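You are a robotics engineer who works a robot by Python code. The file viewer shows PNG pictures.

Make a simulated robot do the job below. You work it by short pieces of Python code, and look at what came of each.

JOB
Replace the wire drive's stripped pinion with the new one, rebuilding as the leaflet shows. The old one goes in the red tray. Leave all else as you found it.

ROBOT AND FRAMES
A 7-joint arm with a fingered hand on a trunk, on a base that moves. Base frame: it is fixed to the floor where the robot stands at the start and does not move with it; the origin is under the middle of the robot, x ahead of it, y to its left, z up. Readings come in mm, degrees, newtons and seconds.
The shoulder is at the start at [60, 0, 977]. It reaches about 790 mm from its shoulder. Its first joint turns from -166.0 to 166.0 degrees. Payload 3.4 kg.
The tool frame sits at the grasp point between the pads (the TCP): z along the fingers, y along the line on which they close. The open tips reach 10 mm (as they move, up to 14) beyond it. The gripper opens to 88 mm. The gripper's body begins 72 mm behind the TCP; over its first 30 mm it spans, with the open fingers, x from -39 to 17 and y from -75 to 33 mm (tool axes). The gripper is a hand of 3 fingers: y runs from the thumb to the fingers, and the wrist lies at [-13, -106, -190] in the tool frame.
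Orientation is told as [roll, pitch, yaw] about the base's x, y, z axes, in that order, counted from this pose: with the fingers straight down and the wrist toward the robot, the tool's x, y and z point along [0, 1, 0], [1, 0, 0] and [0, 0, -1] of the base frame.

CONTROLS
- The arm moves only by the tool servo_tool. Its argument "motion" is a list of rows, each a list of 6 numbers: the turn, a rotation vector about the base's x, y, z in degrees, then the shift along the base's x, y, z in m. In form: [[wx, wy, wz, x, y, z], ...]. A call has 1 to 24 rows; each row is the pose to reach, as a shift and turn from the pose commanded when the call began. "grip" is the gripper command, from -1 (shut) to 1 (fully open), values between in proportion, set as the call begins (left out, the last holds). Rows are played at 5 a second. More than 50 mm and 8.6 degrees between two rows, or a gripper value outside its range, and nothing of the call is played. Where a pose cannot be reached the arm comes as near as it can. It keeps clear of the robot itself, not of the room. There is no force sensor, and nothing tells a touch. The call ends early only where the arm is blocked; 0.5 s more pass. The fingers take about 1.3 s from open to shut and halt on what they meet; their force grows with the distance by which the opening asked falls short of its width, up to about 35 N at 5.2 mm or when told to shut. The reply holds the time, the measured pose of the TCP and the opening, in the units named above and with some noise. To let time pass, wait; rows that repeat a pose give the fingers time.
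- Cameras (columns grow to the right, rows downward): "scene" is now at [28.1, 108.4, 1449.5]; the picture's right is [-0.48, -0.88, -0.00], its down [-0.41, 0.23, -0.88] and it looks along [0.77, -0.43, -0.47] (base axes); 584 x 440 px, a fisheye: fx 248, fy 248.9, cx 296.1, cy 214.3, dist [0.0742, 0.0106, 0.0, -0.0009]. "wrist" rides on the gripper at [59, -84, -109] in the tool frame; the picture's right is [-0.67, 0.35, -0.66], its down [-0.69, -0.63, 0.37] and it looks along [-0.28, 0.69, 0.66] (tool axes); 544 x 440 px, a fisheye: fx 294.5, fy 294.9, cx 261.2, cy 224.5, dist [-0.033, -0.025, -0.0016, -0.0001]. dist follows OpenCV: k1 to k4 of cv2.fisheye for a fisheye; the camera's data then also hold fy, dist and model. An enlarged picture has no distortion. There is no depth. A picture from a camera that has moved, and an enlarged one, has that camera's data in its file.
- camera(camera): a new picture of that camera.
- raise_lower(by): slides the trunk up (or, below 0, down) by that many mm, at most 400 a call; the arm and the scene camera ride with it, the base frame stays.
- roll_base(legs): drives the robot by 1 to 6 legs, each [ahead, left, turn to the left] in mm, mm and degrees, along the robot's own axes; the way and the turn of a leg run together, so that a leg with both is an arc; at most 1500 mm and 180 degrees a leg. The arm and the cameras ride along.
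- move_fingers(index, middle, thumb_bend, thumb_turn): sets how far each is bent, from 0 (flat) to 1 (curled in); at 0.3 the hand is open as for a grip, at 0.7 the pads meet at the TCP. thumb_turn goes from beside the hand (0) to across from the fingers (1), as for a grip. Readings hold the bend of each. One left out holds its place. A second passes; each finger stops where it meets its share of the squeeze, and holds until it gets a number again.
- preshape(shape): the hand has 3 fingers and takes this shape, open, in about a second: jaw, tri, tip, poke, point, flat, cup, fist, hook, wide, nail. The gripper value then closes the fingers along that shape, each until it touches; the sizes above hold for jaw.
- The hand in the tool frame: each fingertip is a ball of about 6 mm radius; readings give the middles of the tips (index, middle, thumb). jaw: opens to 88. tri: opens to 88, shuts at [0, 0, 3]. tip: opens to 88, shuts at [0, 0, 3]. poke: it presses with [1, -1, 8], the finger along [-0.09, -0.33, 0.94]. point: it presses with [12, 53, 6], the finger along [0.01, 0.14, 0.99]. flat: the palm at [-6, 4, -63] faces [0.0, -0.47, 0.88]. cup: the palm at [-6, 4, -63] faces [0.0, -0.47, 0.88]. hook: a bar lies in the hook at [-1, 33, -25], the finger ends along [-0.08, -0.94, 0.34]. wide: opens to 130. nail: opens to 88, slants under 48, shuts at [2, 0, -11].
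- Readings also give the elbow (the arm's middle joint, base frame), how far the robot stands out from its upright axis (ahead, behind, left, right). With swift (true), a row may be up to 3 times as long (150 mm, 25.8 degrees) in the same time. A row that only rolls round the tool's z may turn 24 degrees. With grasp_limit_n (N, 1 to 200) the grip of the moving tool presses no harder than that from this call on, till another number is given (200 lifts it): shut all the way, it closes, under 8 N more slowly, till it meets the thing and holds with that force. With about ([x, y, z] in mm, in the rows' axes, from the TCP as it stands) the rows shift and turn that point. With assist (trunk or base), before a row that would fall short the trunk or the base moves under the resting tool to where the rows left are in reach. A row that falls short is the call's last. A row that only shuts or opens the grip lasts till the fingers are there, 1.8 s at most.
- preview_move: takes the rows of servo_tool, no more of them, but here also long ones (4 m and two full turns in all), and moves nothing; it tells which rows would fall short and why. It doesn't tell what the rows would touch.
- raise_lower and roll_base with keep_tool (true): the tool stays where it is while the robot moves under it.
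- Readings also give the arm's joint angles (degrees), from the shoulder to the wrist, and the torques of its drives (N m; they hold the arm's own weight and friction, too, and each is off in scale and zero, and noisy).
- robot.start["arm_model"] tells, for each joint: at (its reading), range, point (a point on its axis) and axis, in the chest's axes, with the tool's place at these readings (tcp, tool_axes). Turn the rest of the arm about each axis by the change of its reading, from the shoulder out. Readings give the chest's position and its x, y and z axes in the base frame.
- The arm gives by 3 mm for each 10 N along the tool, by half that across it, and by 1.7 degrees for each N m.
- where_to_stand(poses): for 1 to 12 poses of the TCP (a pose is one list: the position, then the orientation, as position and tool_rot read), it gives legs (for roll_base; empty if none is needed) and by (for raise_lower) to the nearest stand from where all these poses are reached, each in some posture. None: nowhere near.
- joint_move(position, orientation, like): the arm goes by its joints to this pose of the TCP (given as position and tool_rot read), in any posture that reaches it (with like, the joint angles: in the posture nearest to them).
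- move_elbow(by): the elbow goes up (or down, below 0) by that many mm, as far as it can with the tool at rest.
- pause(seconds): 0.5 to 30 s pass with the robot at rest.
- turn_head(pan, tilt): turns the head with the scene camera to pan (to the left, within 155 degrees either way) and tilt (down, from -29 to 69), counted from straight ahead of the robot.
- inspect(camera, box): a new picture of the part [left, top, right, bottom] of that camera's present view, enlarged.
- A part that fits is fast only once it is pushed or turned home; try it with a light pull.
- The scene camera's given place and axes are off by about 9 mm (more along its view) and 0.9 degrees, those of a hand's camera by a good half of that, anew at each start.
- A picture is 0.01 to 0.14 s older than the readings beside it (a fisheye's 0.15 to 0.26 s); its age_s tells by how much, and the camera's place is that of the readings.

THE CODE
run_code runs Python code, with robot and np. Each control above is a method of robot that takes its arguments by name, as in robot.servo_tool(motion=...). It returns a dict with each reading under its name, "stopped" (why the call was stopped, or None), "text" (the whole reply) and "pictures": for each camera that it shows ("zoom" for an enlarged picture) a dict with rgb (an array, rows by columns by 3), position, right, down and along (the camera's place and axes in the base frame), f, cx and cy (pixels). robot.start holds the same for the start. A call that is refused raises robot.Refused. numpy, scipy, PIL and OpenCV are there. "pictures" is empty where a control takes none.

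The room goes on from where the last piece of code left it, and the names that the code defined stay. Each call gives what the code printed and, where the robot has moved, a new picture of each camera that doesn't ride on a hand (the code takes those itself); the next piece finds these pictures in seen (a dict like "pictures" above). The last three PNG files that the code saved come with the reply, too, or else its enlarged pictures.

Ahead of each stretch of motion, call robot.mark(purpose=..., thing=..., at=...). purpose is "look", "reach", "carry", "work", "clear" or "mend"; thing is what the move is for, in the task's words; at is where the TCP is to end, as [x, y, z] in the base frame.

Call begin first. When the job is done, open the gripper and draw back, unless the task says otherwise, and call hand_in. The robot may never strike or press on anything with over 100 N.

Request:
begin()

```text
The code runs in /workdir/runs/start0.
clock: 0.0
position: [10.7, -327.2, 1036.8]
tool_rot: [-0.1, 0.0, 0.0]
width: 87.4
shape: jaw
bend: [0.3, 0.3, 0.3, 0.97]
fingertips: [[4.5, 49.3, 1.5], [-9.2, 50.4, 3.4], [-0.4, -49.9, 0.9]]
joint angles: [78.0, 7.7, -39.9, 91.3, 37.6, 100.5, -117.4]
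joint torques: [0.44, -5.01, -0.4, -4.74, 0.4, 0.25, 0.07]
elbow: [50.6, -62.9, 1229.6]
trunk travel left (down, up): [-450.0, 140.0]
robot x, y, heading: [1.4, 0.8, 0.2]
stands out: [245.0, 245.0, 241.0, 388.0]
chest position: [-0.8, 0.8, 976.9]
chest axes: [[1.0, 0.0, 0.0011], [0.0, 1.0, 0.0], [-0.0011, 0.0, 1.0]]
head pan, tilt: [-28.9, 28.2]
at 0 s; pictures: scene
```

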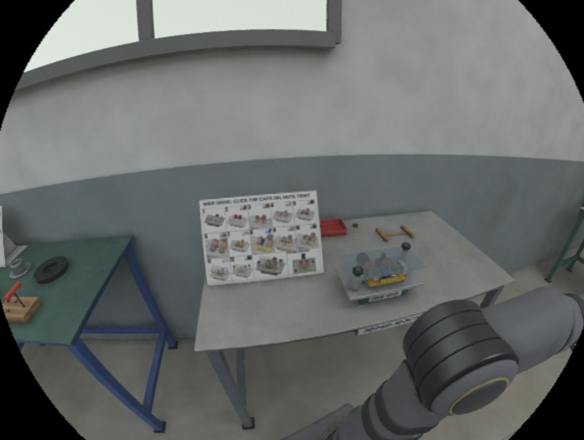

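```python
from PIL import Image
import json
print({k:v for k,v in robot.start.items() if k not in ('pictures','text')})
r=robot.inspect(camera='scene',box=[195,185,330,290])
p=r['pictures']['zoom']; print(p['rgb'].shape,{k:v for k,v in p.items() if k!='rgb'})
Image.fromarray(p['rgb']).save('a.png')
r=robot.inspect(camera='scene',box=[315,205,445,315])
p=r['pictures']['zoom']; print(p['rgb'].shape,{k:v for k,v in p.items() if k!='rgb'})
Image.fromarray(p['rgb']).save('b.png')
```

```text
{'stopped': None, 'clock': 0.0, 'position': [10.7, -327.2, 1036.8], 'tool_rot': [-0.1, 0.0, 0.0], 'width': 87.4, 'shape': 'jaw', 'bend': [0.3, 0.3, 0.3, 0.97], 'fingertips': [[4.5, 49.3, 1.5], [-9.2, 50.4, 3.4], [-0.4, -49.9, 0.9]], 'joint angles': [78.0, 7.7, -39.9, 91.3, 37.6, 100.5, -117.4], 'joint torques': [0.44, -5.01, -0.4, -4.74, 0.4, 0.25, 0.07], 'elbow': [50.6, -62.9, 1229.6], 'trunk travel left (down, up)': [-450.0, 140.0], 'robot x, y, heading': [1.4, 0.8, 0.2], 'stands out': [245.0, 245.0, 241.0, 388.0], 'chest position': [-0.8, 0.8, 976.9], 'chest axes': [[1.0, 0.0, 0.0011], [0.0, 1.0, 0.0], [-0.0011, 0.0, 1.0]], 'head pan, tilt': [-28.9, 28.2], 'arm_model': {'at': [78.05, 7.72, -39.93, 91.27, 37.57, 100.52, -117.37], 'range': [[-164.0, 164.0], [-84.0, 118.0], [-147.0, 147.0], [2.0, 147.0], [-164.0, 164.0], [-115.0, 115.0], [-172.0, 172.0]], 'point': [[60.9, 0.0, -153.2], [61.1, 0.0, 0.3], [63.3, -10.3, 77.7], [52.5, -64.2, 254.8], [6.3, -156.2, 276.3], [-93.3, -340.6, 250.0], [-51.3, -340.7, 194.0]], 'axis': [[-0.0011, 0.0, -1.0], [0.9783, 0.2071, -0.0011], [0.0289, -0.1314, 0.9909], [0.8818, -0.4635, -0.0872], [-0.4712, -0.8732, -0.1245], [0.7101, -0.4593, 0.5336], [0.6003, -0.0009, -0.7998]], 'slides': [False, False, False, False, False, False, False], 'tcp': [12.3, -328.2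, 60.0], 'tool_axes': [[0.0002, 1.0, -0.001], [1.0, -0.0002, -0.0019], [-0.0019, -0.001, -1.0]]}}
(584, 584, 3) {'position': array([  28.1,  108.4, 1449.5]), 'right': array([-4.840e-01, -8.751e-01, -5.000e-04]), 'down': array([-0.412 ,  0.2284, -0.8821]), 'along': array([ 0.772 , -0.4267, -0.471 ]), 'f': 1010.8, 'cx': 441.6, 'cy': 189.5, 'age_s': 0.195}
(584, 584, 3) {'position': array([  28.1,  108.4, 1449.5]), 'right': array([-4.840e-01, -8.751e-01, -5.000e-04]), 'down': array([-0.412 ,  0.2284, -0.8821]), 'along': array([ 0.772 , -0.4267, -0.471 ]), 'f': 944.3, 'cx': -72.1, 'cy': 90.2, 'age_s': 0.195}
at 0 s; pictures: a.png, b.png
```

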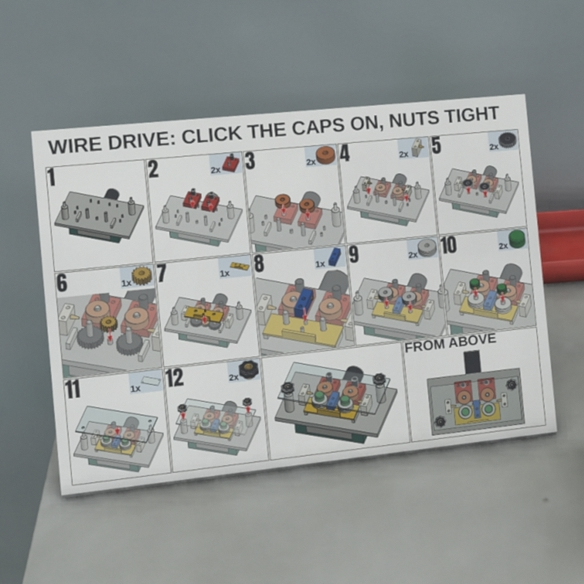

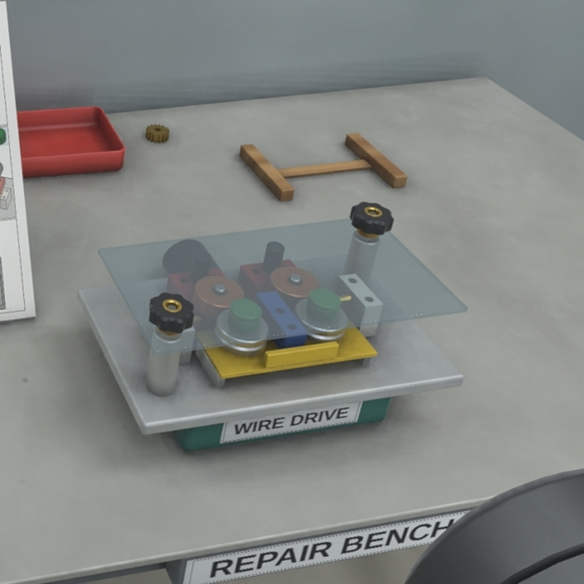

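```python
def zoom(box,name,cam='scene',scale=1):
    r=robot.inspect(camera=cam,box=[int(b) for b in box])
    p=r['pictures']['zoom']
    im=Image.fromarray(p['rgb'])
    if scale!=1: im=im.resize((int(im.width*scale),int(im.height*scale)),Image.LANCZOS)
    im.save(name)
    return p
zoom([200,200,265,265],'a.png',scale=2)
zoom([255,195,325,265],'b.png',scale=2)
zoom([205,225,275,290],'c.png',scale=2)
```

```text
at 0 s; pictures: a.png, b.png, c.png
```

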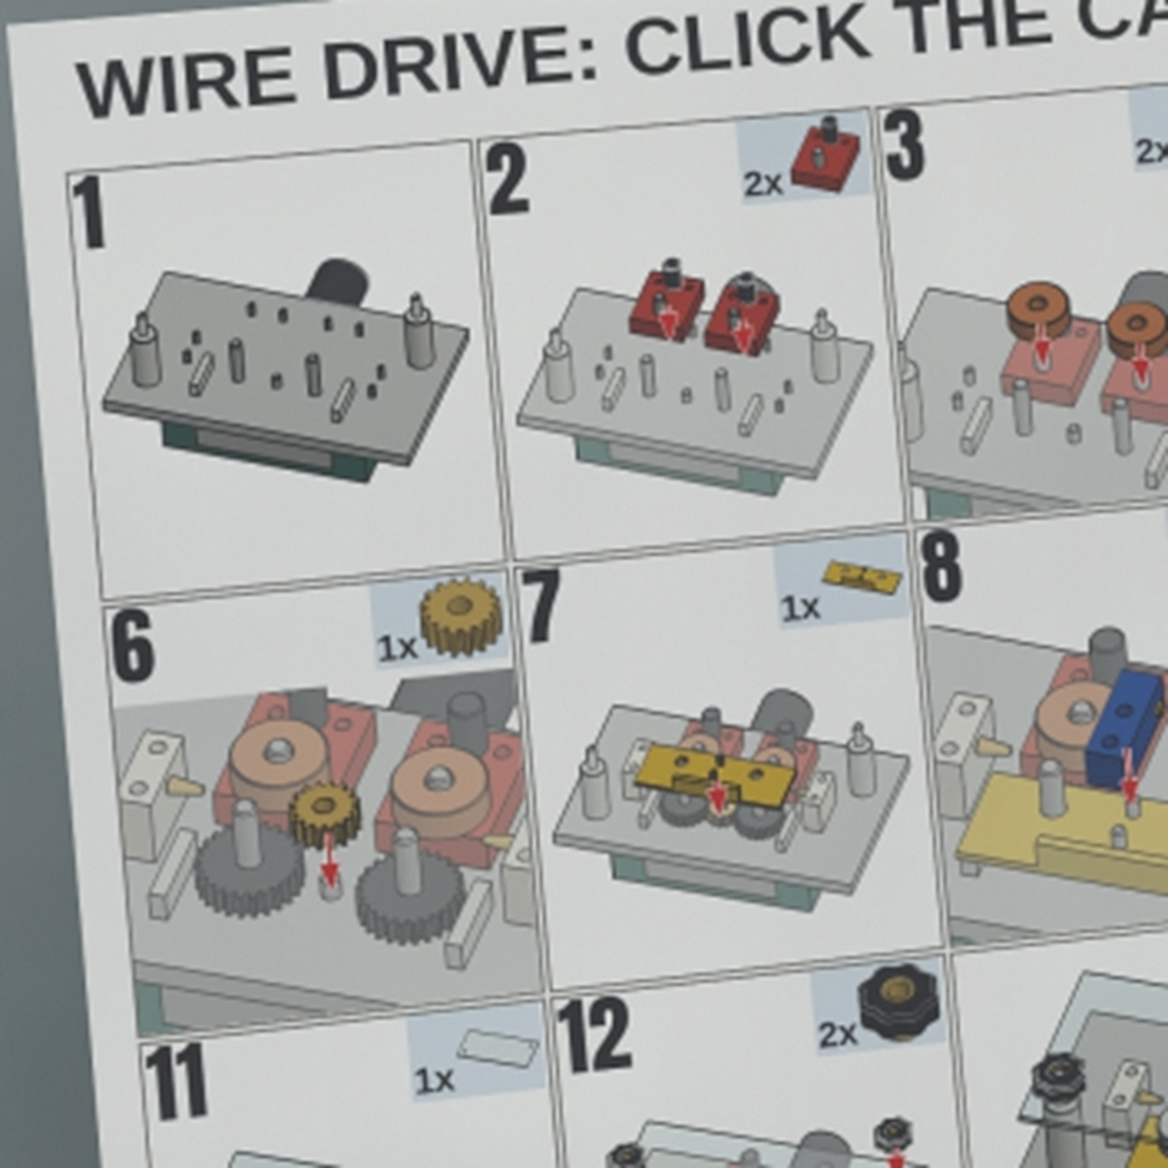

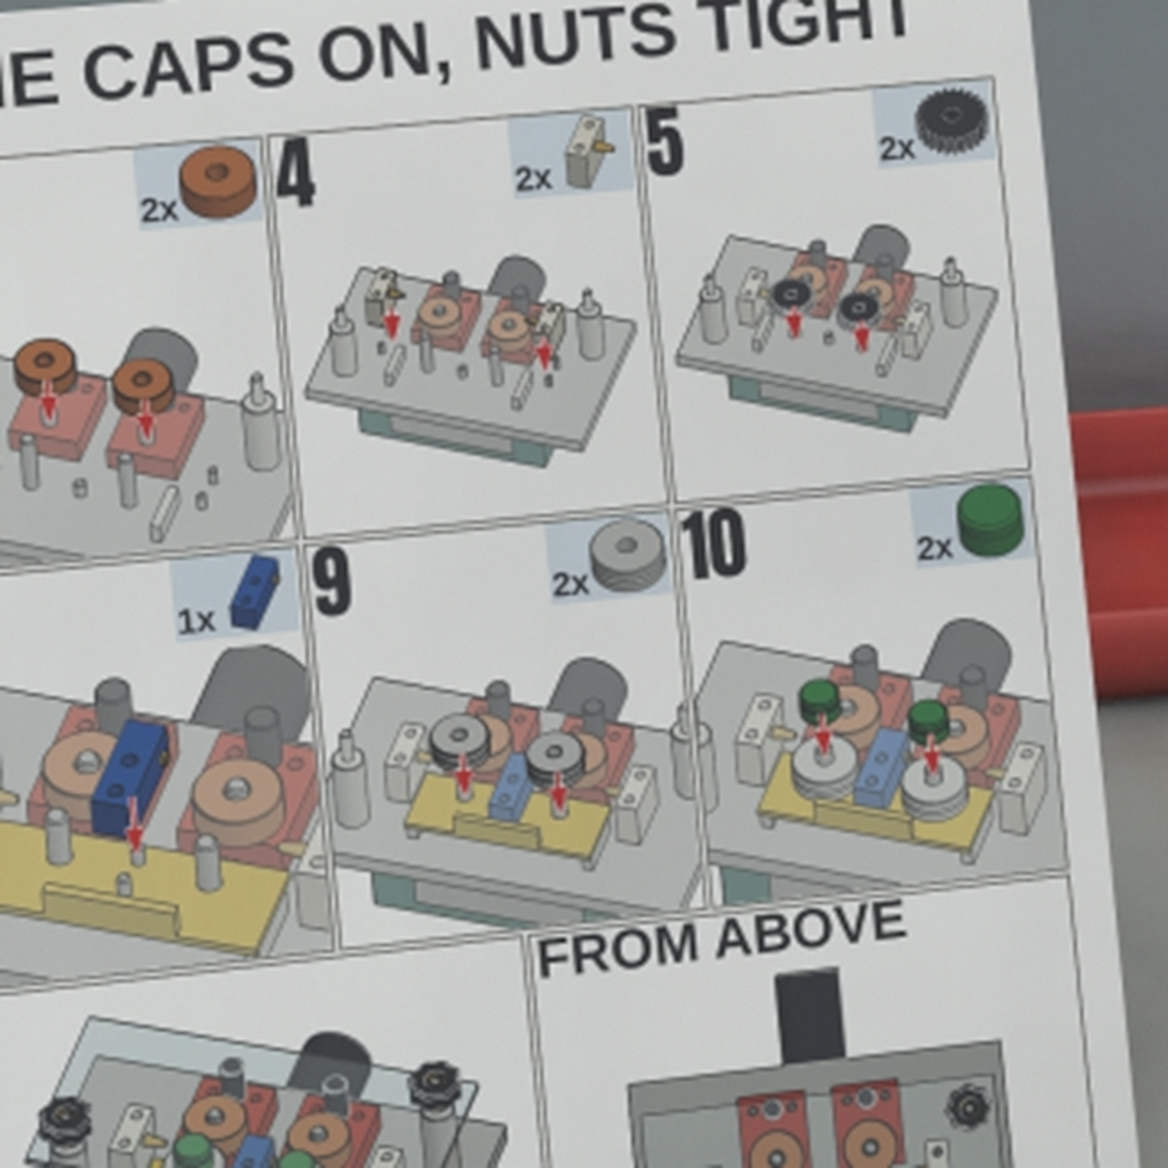

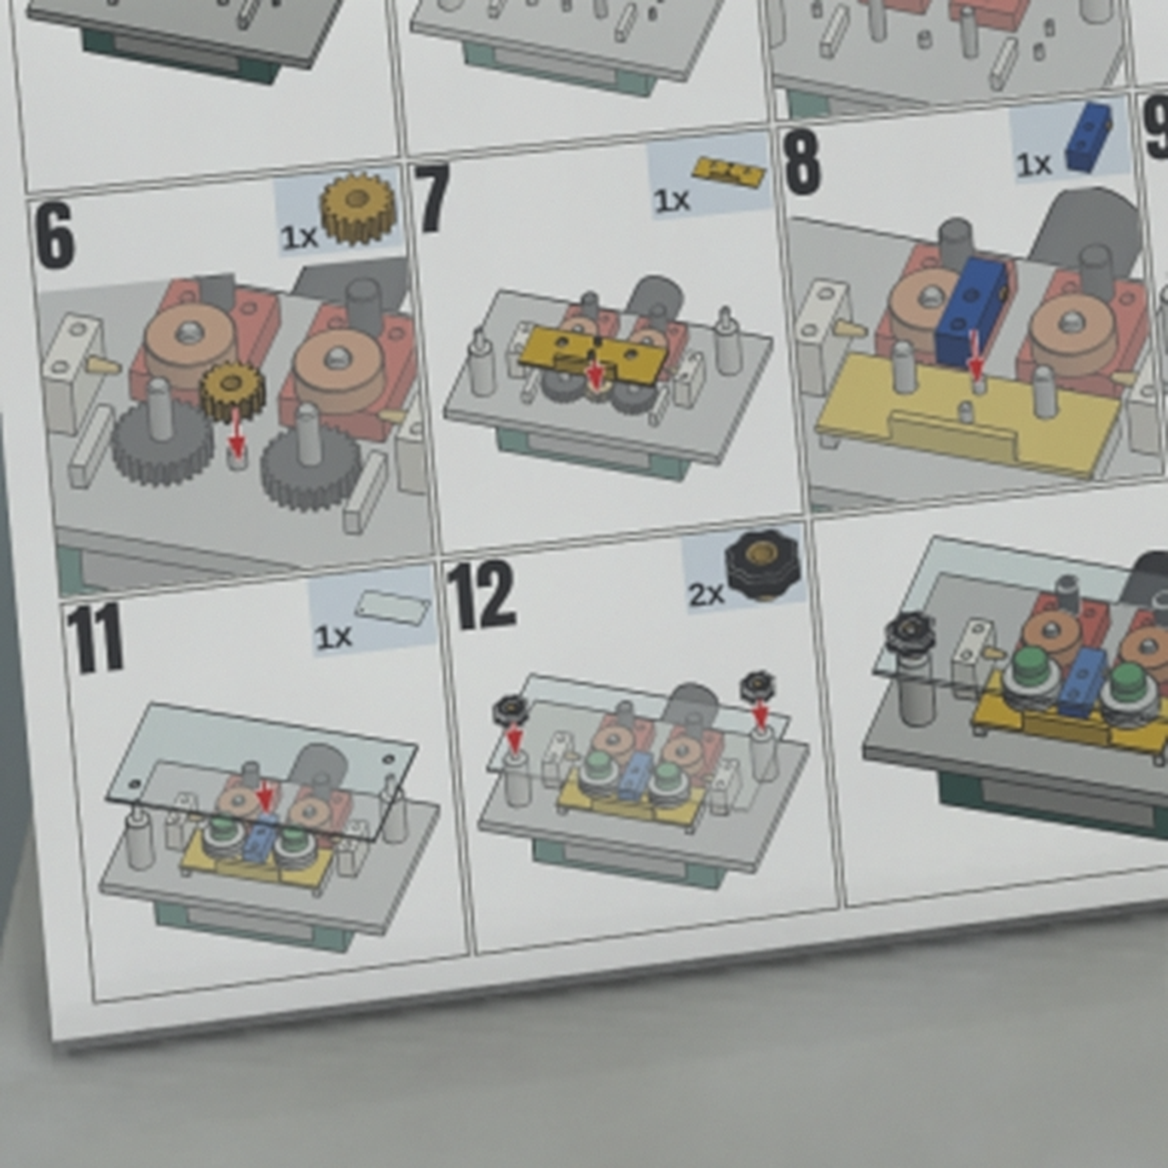

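```python
zoom([255,240,325,285],'a.png',scale=2)
zoom([335,240,425,305],'b.png',scale=2)
zoom([315,205,420,250],'c.png',scale=2)
```

```text
at 0 s; pictures: a.png, b.png, c.png
```

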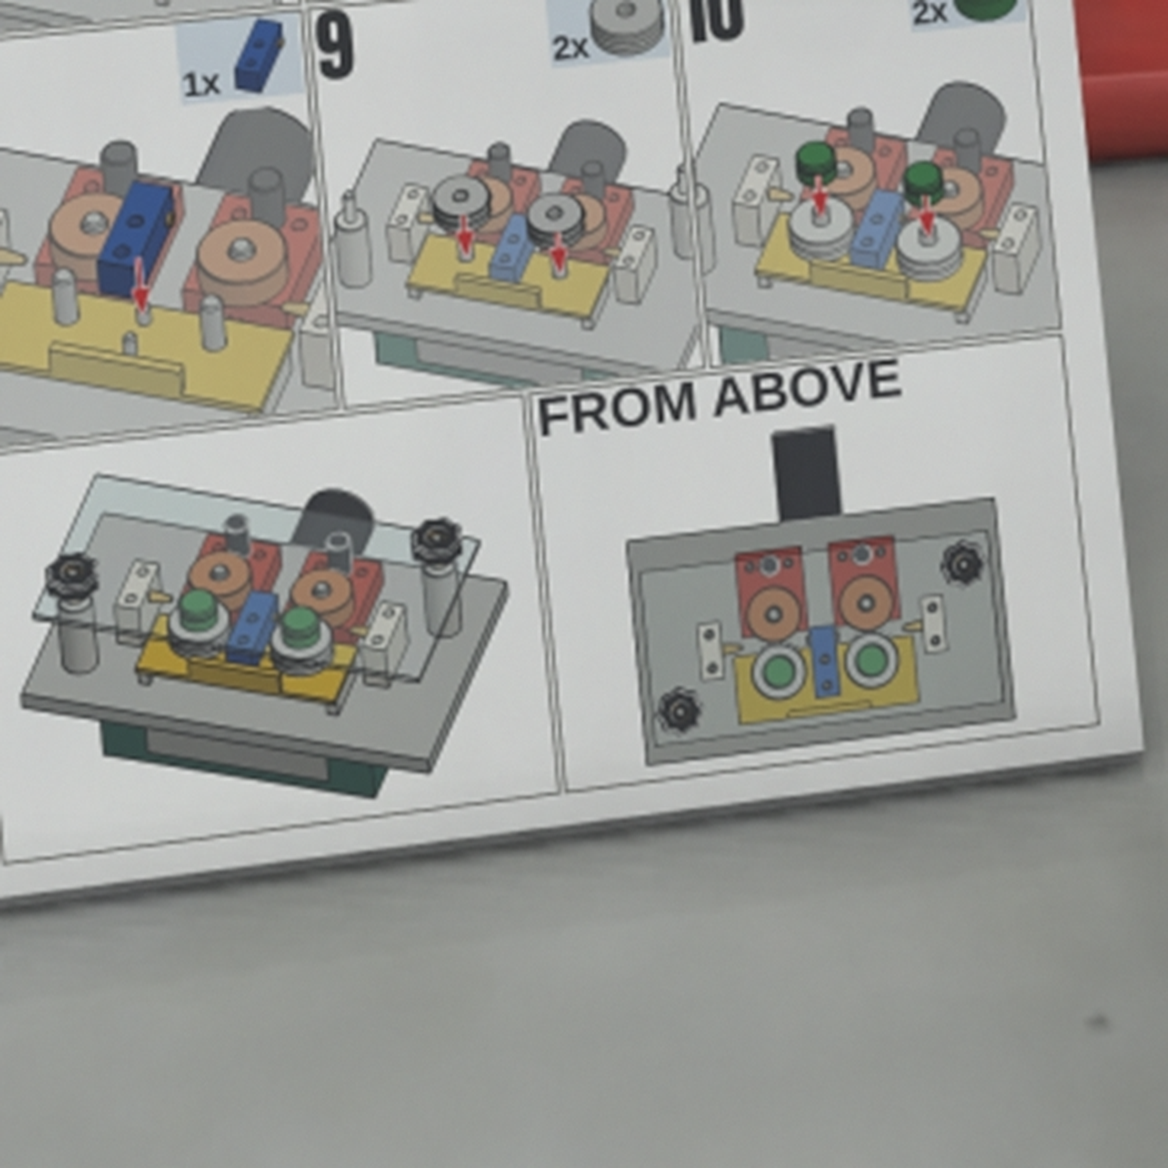

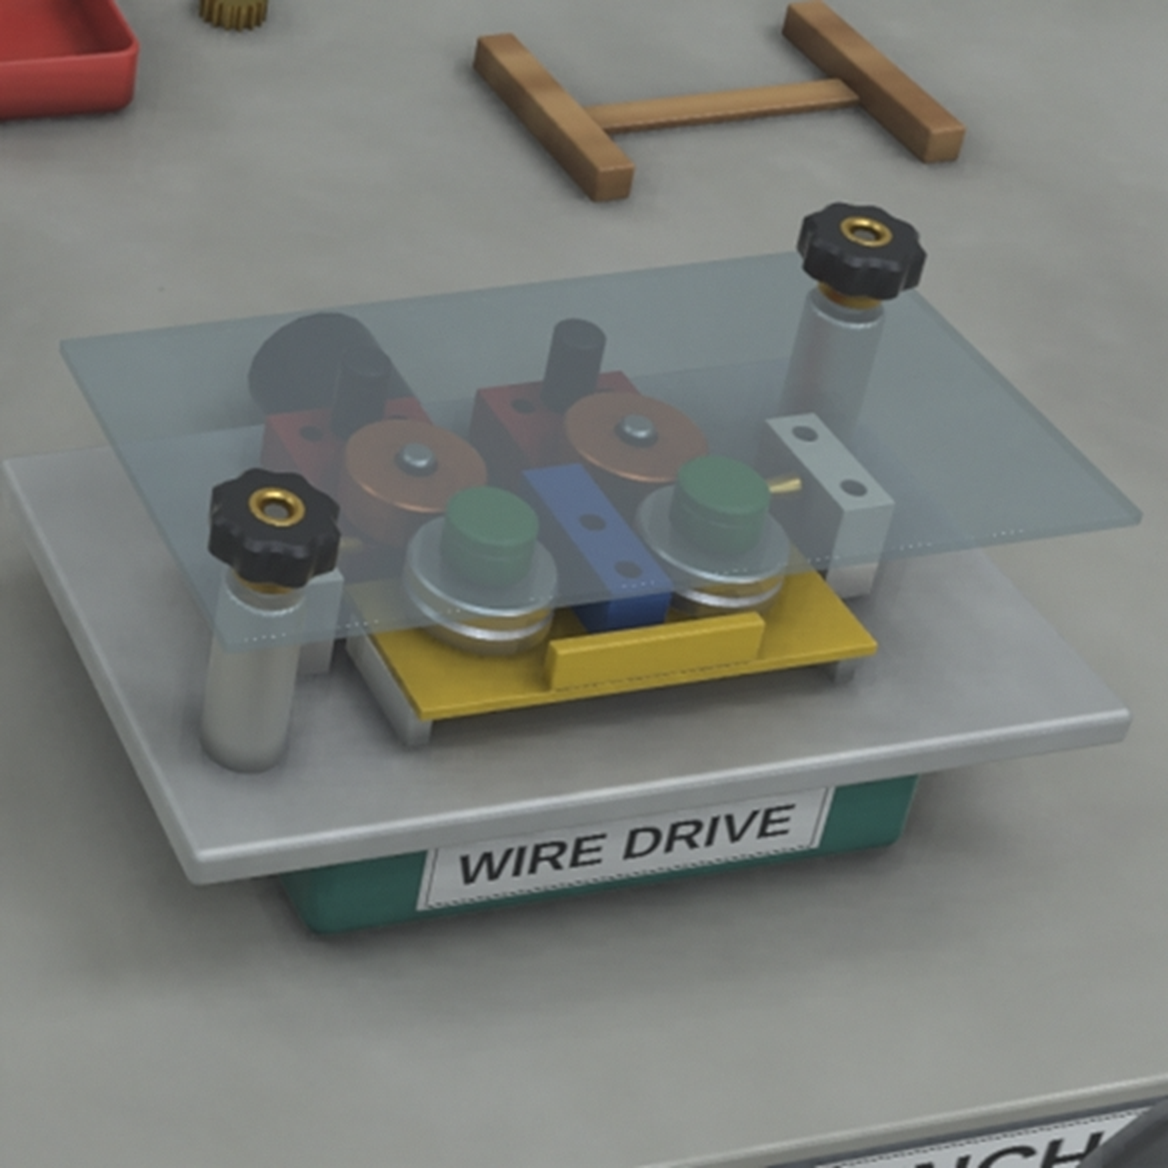

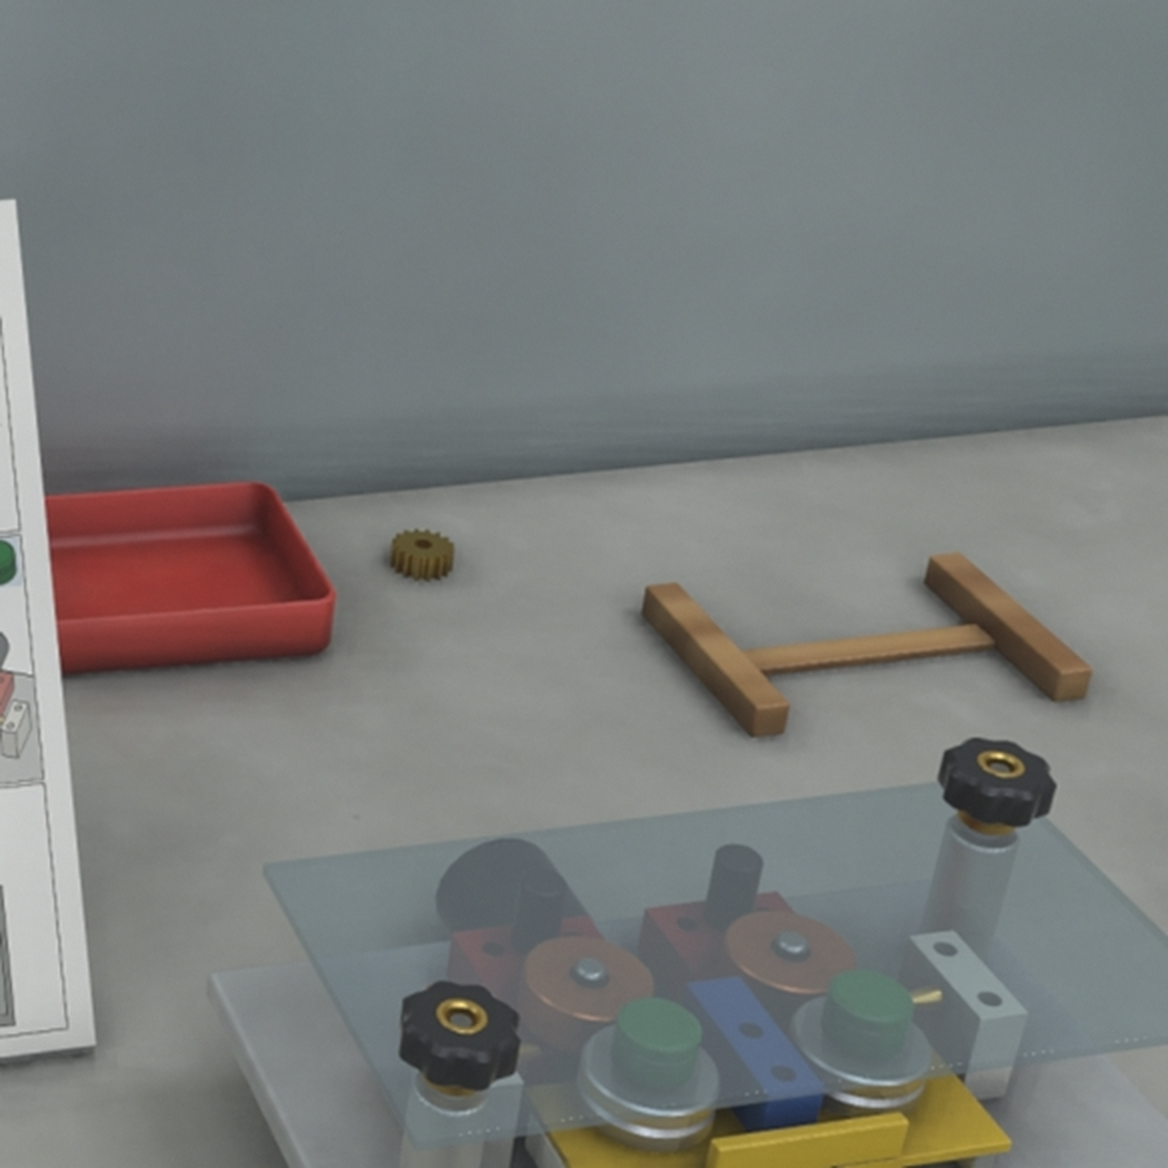

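```python
import cv2
from scipy.spatial.transform import Rotation as Rot
np.set_printoptions(precision=1,suppress=True,linewidth=160)
def ray(p,u,v):
    x=(u-p['cx'])/p['f']; y=(v-p['cy'])/p.get('fy',p['f'])
    if p.get('dist') is not None and 'model' in p:
        K=np.array([[p['f'],0,p['cx']],[0,p['fy'],p['cy']],[0,0,1.]])
        td=np.hypot(x,y); th=td
        k=p['dist']
        for i in range(30):
            th=th-(th*(1+k[0]*th**2+k[1]*th**4+k[2]*th**6+k[3]*th**8)-td)/(1+3*k[0]*th**2+5*k[1]*th**4+7*k[2]*th**6+9*k[3]*th**8)
        s=np.sin(th)/max(td,1e-9)
        d=np.array(p['right'])*x*s+np.array(p['down'])*y*s+np.array(p['along'])*np.cos(th)
    else:
        d=np.array(p['right'])*x+np.array(p['down'])*y+np.array(p['along'])
    return np.array(p['position'],float), d/np.linalg.norm(d)
def onz(p,u,v,z):
    o,d=ray(p,u,v); return o+d*(z-o[2])/d[2]
def proj(p,X):
    X=np.atleast_2d(np.array(X,float))-np.array(p['position'])
    x=X@np.array(p['right']); y=X@np.array(p['down']); z=X@np.array(p['along'])
    if p.get('dist') is not None and 'model' in p:
        r=np.hypot(x,y); th=np.arctan2(r,z); k=p['dist']
        td=th*(1+k[0]*th**2+k[1]*th**4+k[2]*th**6+k[3]*th**8)
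        return np.stack([p['cx']+p['f']*td*x/r,p['cy']+p['fy']*td*y/r],1)
    return np.stack([p['cx']+p['f']*x/z,p['cy']+p.get('fy',p['f'])*y/z],1)
def tri(obs):
    A=np.zeros((3,3));b=np.zeros(3);R=[]
    for p,u,v in obs:
        o,d=ray(p,u,v); M=np.eye(3)-np.outer(d,d); A+=M;b+=M@o;R.append((o,M))
    X=np.linalg.solve(A,b)
    return X,[round(float(np.linalg.norm(M@(X-o))),2) for o,M in R]
S0=robot.start['pictures']['scene']
print({k:v for k,v in S0.items() if k!='rgb'})
Image.fromarray(S0['rgb']).resize((1752,1320),Image.LANCZOS).save('a.png')
print('foot',onz(S0,248,428,0))
for z in (700,750,800,850,900):
    print(z,[onz(S0,u,v,z) for u,v in [(195,349),(514,281),(432,211),(380,285),(355,226)]])
Z0a=zoom([335,240,425,305],'z0a.png',scale=2)
Z0b=zoom([315,205,420,250],'z0b.png',scale=2)
Image.fromarray(S0['rgb']).resize((1752,1320),Image.LANCZOS).save('a.png')
```

```text
{'position': array([  28.1,  108.4, 1449.5]), 'right': array([-0.5, -0.9, -0. ]), 'down': array([-0.4,  0.2, -0.9]), 'along': array([ 0.8, -0.4, -0.5]), 'f': 248.0, 'cx': 296.1, 'cy': 214.3, 'fy': 248.9, 'dist': array([ 0.1,  0. ,  0. , -0. ]), 'model': 'fisheye', 'age_s': 0.195}
foot [485.2 139.8   0. ]
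700 [array([578.1, 196. , 700. ]), array([  112.3, -1181.4,   700. ]), array([  829.5, -1444. ,   700. ]), array([ 513.8, -574.9,  700. ]), array([ 956.3, -807. ,  700. ])]
750 [array([541.4, 190.1, 750. ]), array([  106.7, -1095.3,   750. ]), array([  776. , -1340.5,   750. ]), array([ 481.4, -529.3,  750. ]), array([ 894.4, -746. ,  750. ])]
800 [array([504.7, 184.3, 800. ]), array([  101.1, -1009.3,   800. ]), array([  722.5, -1236.9,   800. ]), array([ 449. , -483.8,  800. ]), array([ 832.5, -684.9,  800. ])]
850 [array([468. , 178.5, 850. ]), array([  95.5, -923.3,  850. ]), array([  669.1, -1133.3,   850. ]), array([ 416.6, -438.2,  850. ]), array([ 770.6, -623.8,  850. ])]
900 [array([431.3, 172.6, 900. ]), array([  89.9, -837.2,  900. ]), array([  615.6, -1029.8,   900. ]), array([ 384.2, -392.6,  900. ]), array([ 708.6, -562.7,  900. ])]
at 0 s; pictures: z0a.png, z0b.png, a.png
```

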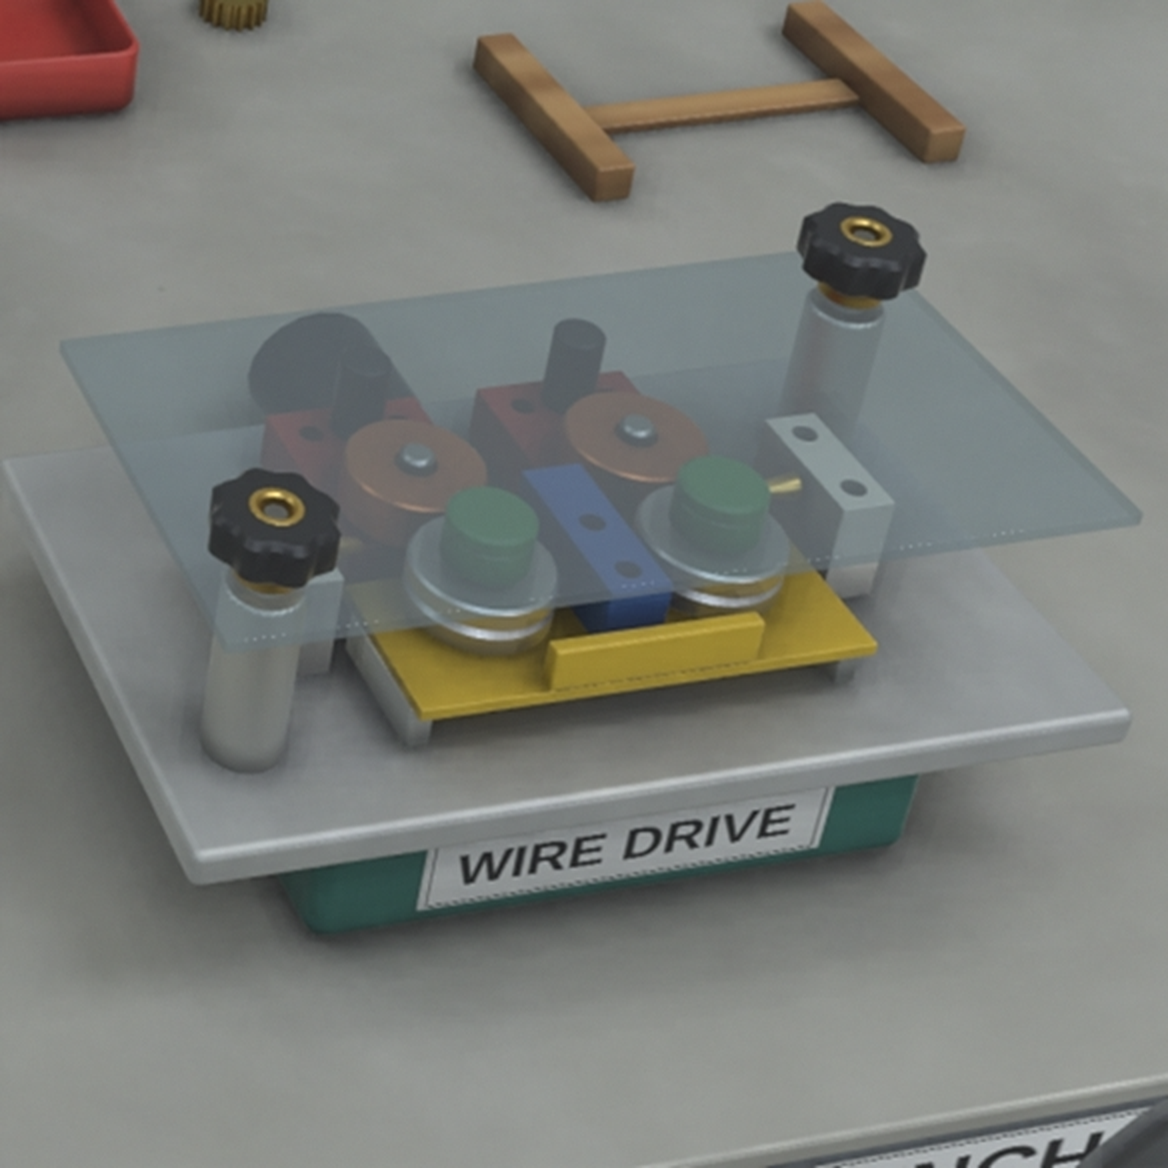

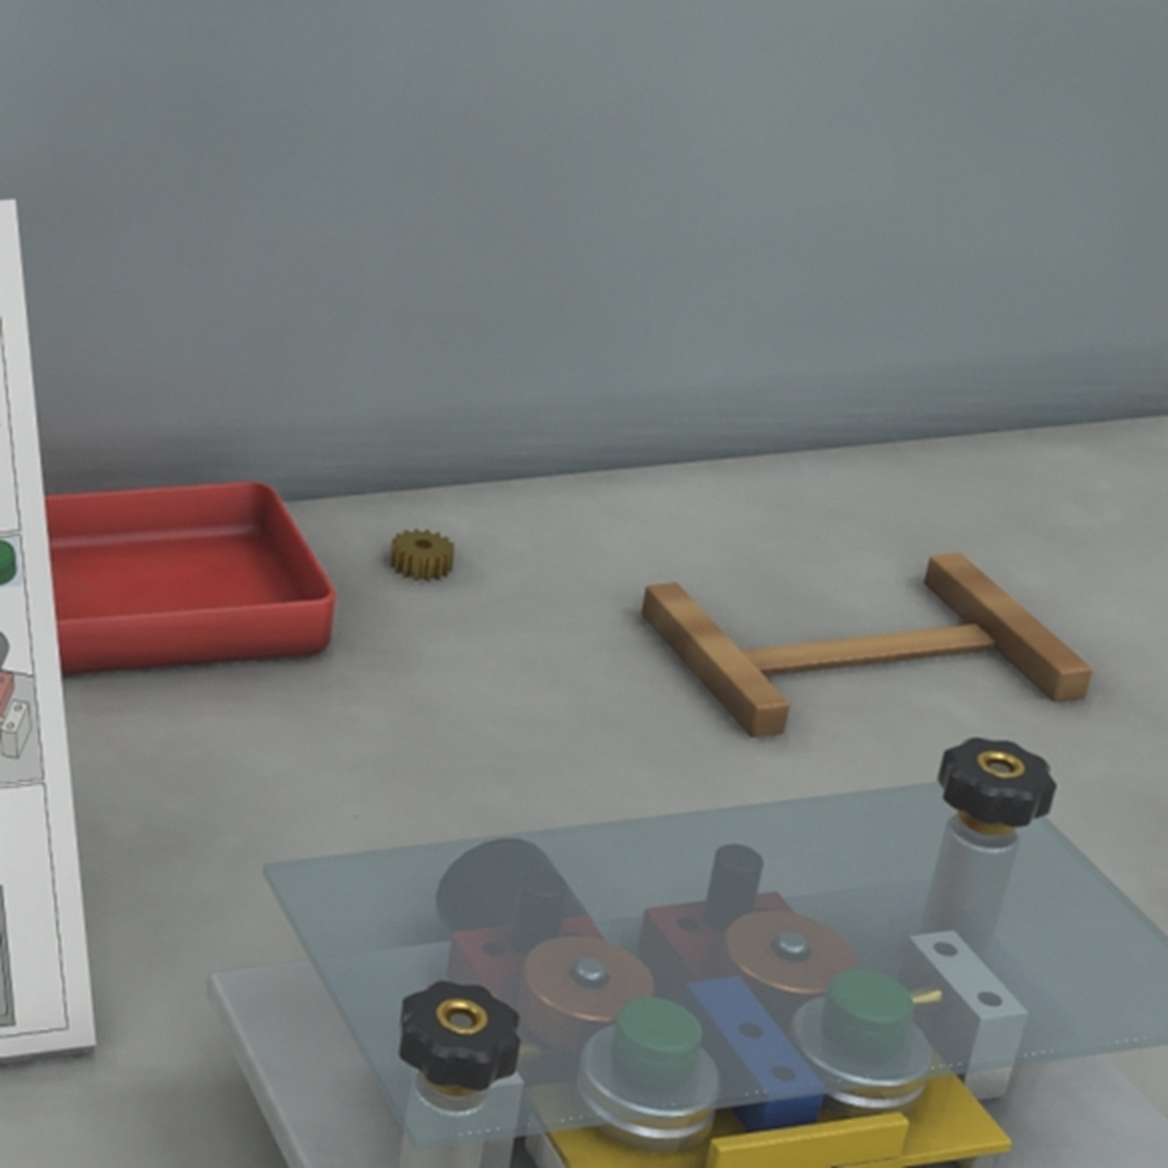

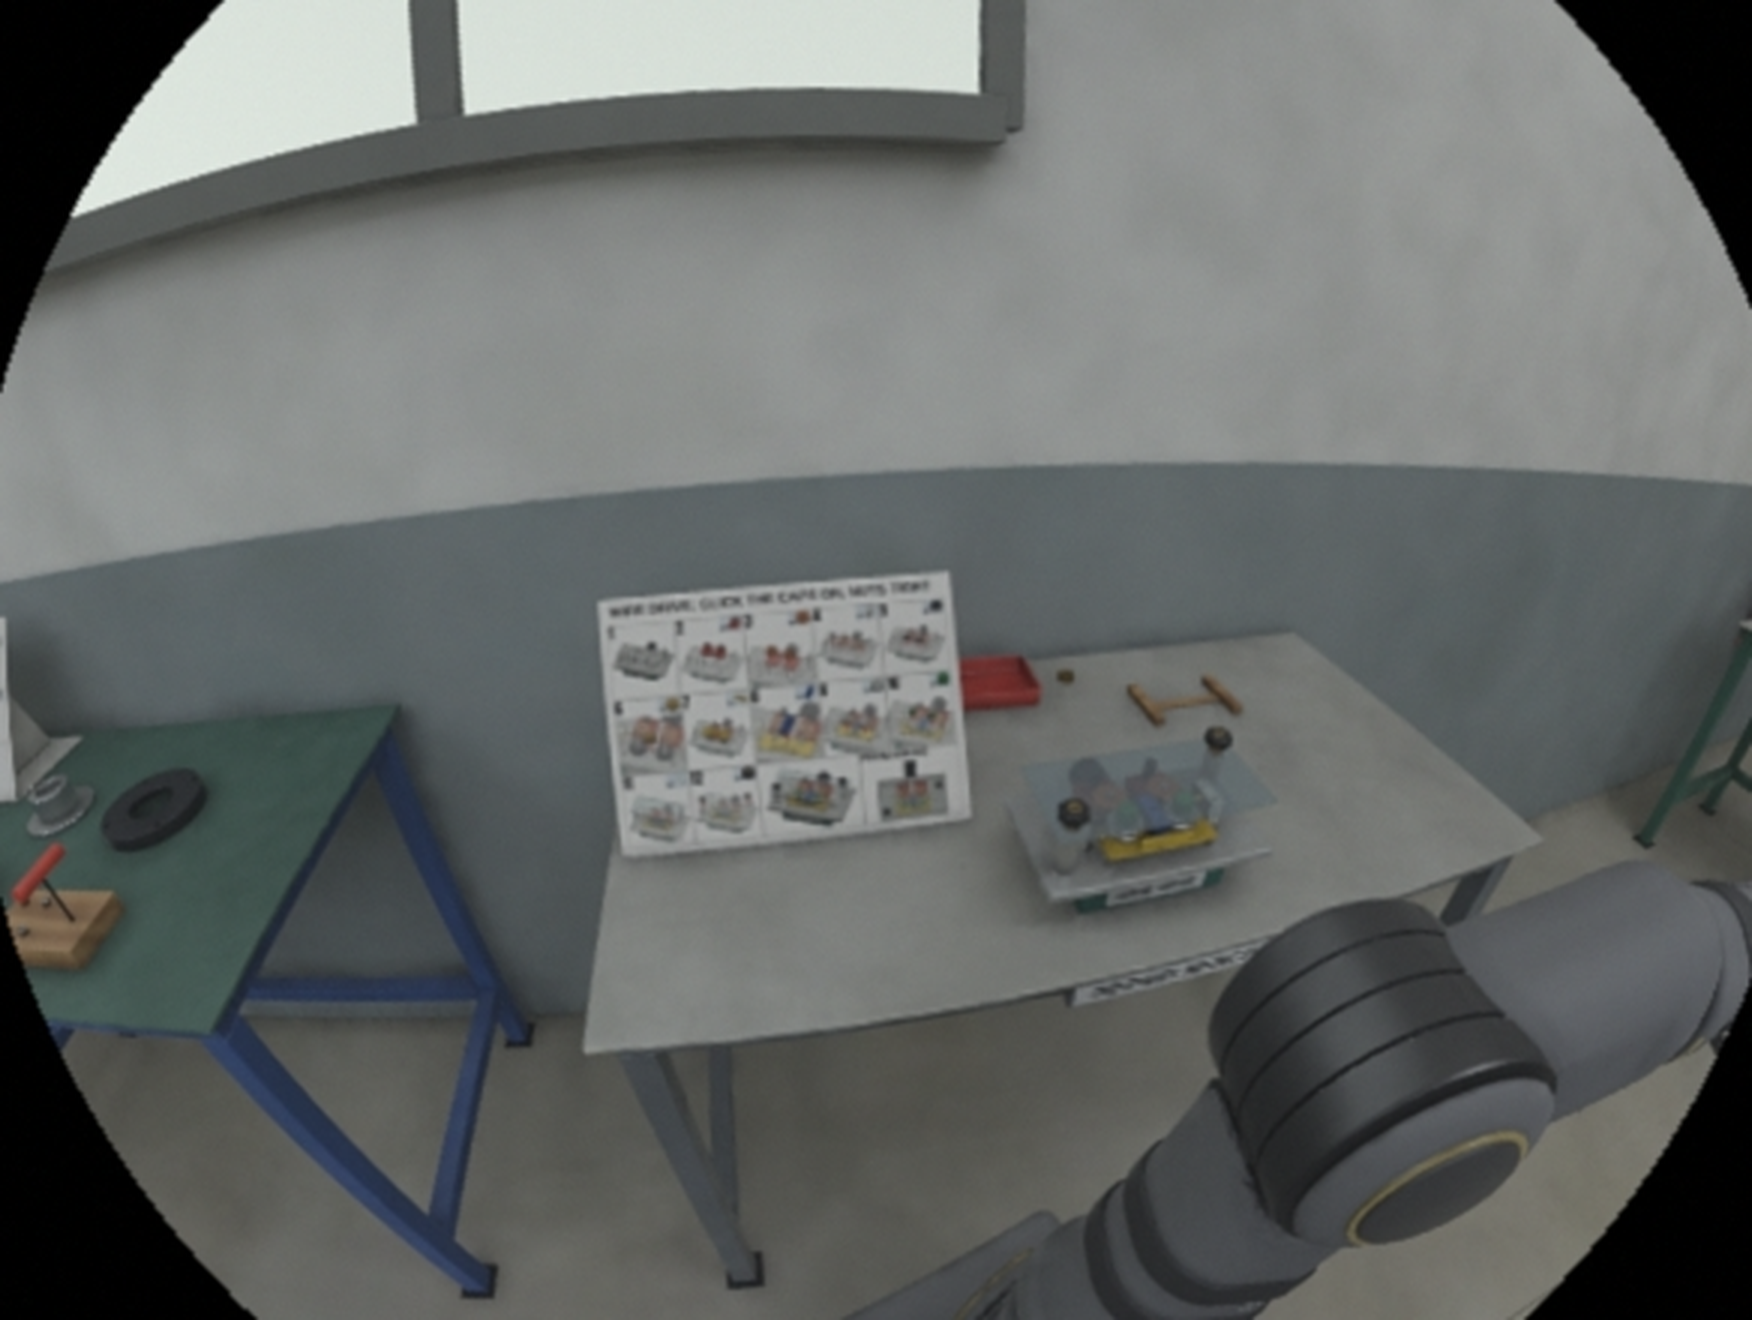

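```python
def zp(p,u,v,s=2): return (p,(u+0.5)/s-0.5,(v+0.5)/s-0.5)
zt=850
print('green',onz(*zp(Z0a,318,935),zt),onz(*zp(Z0a,903,843),zt))
for z in (885,890,895,900):
    P=[onz(*zp(Z0a,u,v),z) for u,v in [(192,858),(1130,710),(2,462),(245,738)]]
    print(z,P,np.linalg.norm(P[0]-P[1]),np.linalg.norm(P[0]-P[2]))
for z in (940,945,950,955):
    P=[onz(*zp(Z0a,u,v),z) for u,v in [(226,645),(1141,514),(60,343),(265,585)]]
    print(z,P,np.linalg.norm(P[0]-P[1]),np.linalg.norm(P[0]-P[2]))
for z in (960,965,970):
    P=[onz(*zp(Z0a,u,v),z) for u,v in [(277,507),(866,231),(210,515),(340,515)]]
    print(z,P,np.linalg.norm(P[0]-P[1]),np.linalg.norm(P[2]-P[3]))
print('rest',[onz(*zp(Z0b,u,v),zt+14) for u,v in [(660,587),(770,707),(945,557),(1073,672)]])
print('pinion',onz(*zp(Z0b,423,544),zt+12),'tray',onz(*zp(Z0b,333,597),zt+28),onz(*zp(Z0b,266,483),zt+28))
W=robot.camera(camera='wrist')['pictures']['wrist']
Image.fromarray(W['rgb']).resize((1088,880),Image.LANCZOS).save('a.png')
print({k:v for k,v in W.items() if k!='rgb'})
```

```text
green [ 385.7 -320.6  850. ] [ 331.  -484.7  850. ]
885 [array([ 399.5, -284.1,  885. ]), array([ 314.5, -545.5,  885. ]), array([ 549.8, -335.9,  885. ]), array([ 425. , -324.4,  885. ])] 274.89616705965375 158.97644875274776
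890 [array([ 396.2, -280.6,  890. ]), array([ 311.9, -539.7,  890. ]), array([ 545.2, -332. ,  890. ]), array([ 421.5, -320.5,  890. ])] 272.461302869577 157.56833140329928
895 [array([ 392.9, -277.1,  895. ]), array([ 309.4, -533.9,  895. ]), array([ 540.6, -328. ,  895. ]), array([ 418. , -316.7,  895. ])] 270.02643867950036 156.16021405385058
900 [array([ 389.6, -273.7,  900. ]), array([ 306.9, -528.1,  900. ]), array([ 535.9, -324.1,  900. ]), array([ 414.5, -312.9,  900. ])] 267.59157448942375 154.75209670440202
940 [array([ 413.4, -299.6,  940. ]), array([ 331.1, -551.3,  940. ]), array([ 534. , -340.2,  940. ]), array([ 425.5, -323.4,  940. ])] 264.82245299185195 127.26809492394257
945 [array([ 409.6, -295.6,  945. ]), array([ 328.1, -544.8,  945. ]), array([ 529. , -335.8,  945. ]), array([ 421.6, -319.1,  945. ])] 262.2236065444344 126.01914404147016
950 [array([ 405.8, -291.6,  950. ]), array([ 325.1, -538.3,  950. ]), array([ 524.1, -331.4,  950. ]), array([ 417.7, -314.9,  950. ])] 259.6247600970167 124.7701931589976
955 [array([ 402.1, -287.5,  955. ]), array([ 322.1, -531.8,  955. ]), array([ 519.1, -327. ,  955. ]), array([ 413.8, -310.7,  955. ])] 257.02591364959915 123.5212422765253
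960 [array([ 430.9, -329.2,  960. ]), array([ 439.6, -569.9,  960. ]), array([ 437.1, -311.7,  960. ]), array([ 420.6, -341.5,  960. ])] 240.9017562011742 34.052794691590165
965 [array([ 426.8, -324.7,  965. ]), array([ 435.4, -563. ,  965. ]), array([ 432.9, -307.4,  965. ]), array([ 416.5, -336.9,  965. ])] 238.44106410514584 33.70496226368831
970 [array([ 422.7, -320.3,  970. ]), array([ 431.2, -556.1,  970. ]), array([ 428.7, -303.1,  970. ]), array([ 412.5, -332.3,  970. ])] 235.98037200911747 33.3571298357865
rest [array([ 683.5, -684.6,  864. ]), array([ 592.9, -654. ,  864. ]), array([ 640.2, -816.2,  864. ]), array([ 550. , -785.1,  864. ])]
pinion [ 765.7 -620.6  862. ] tray [ 729.8 -536.9  878. ] [ 823.9 -574.5  878. ]
{'position': array([ -75. , -268.7, 1144.8]), 'right': array([ 0.3, -0.7,  0.7]), 'down': array([-0.6, -0.7, -0.4]), 'along': array([ 0.7, -0.3, -0.7]), 'f': 294.5, 'cx': 261.2, 'cy': 224.5, 'fy': 294.9, 'dist': array([-0., -0., -0., -0.]), 'model': 'fisheye', 'age_s': 0.185}
at 0 s; pictures: a.png
```

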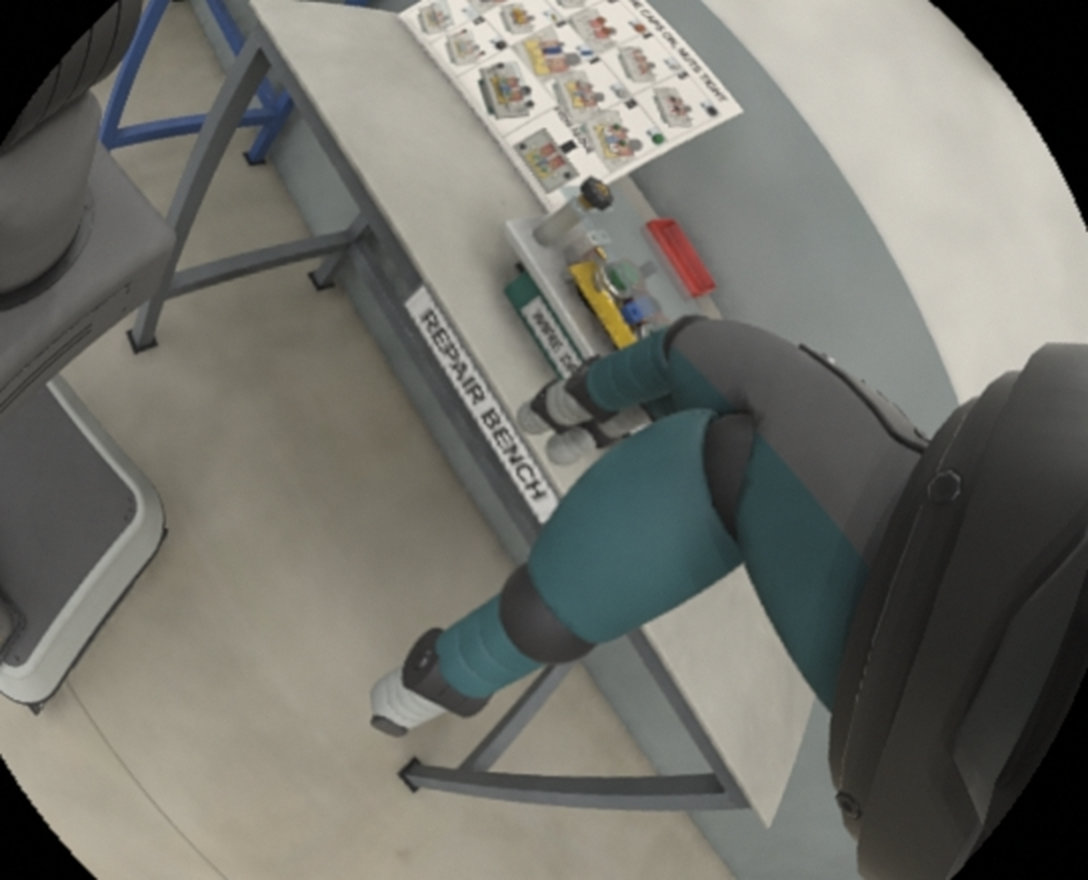

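```python
W0=W
ZW0=zoom([245,80,345,180],'a.png',cam='wrist',scale=2)
print('FL corner',tri([(S0,195,349.5),zp(W0,252,2)]))
print('FR corner',tri([(S0,514,280),zp(W0,769,826)]))
print('knob1',tri([zp(Z0a,277,507),zp(W0,599,192)]))
print('plate corner',tri([zp(Z0a,192,858),zp(W0,510,221)]))
print('foot',tri([(S0,248,424),zp(W0,143,340)]))
```

```text
FL corner (array([483.7, 185.6, 817.4]), [6.24, 6.24])
FR corner (array([ 101.2, -900.6,  850.3]), [15.23, 15.23])
knob1 (array([ 410.3, -302.4,  971.2]), [13.08, 13.08])
plate corner (array([ 386.5, -268.7,  894.6]), [7.97, 7.97])
foot (array([494.4, 130.7,  34.3]), [0.54, 0.54])
at 0 s; pictures: a.png
```

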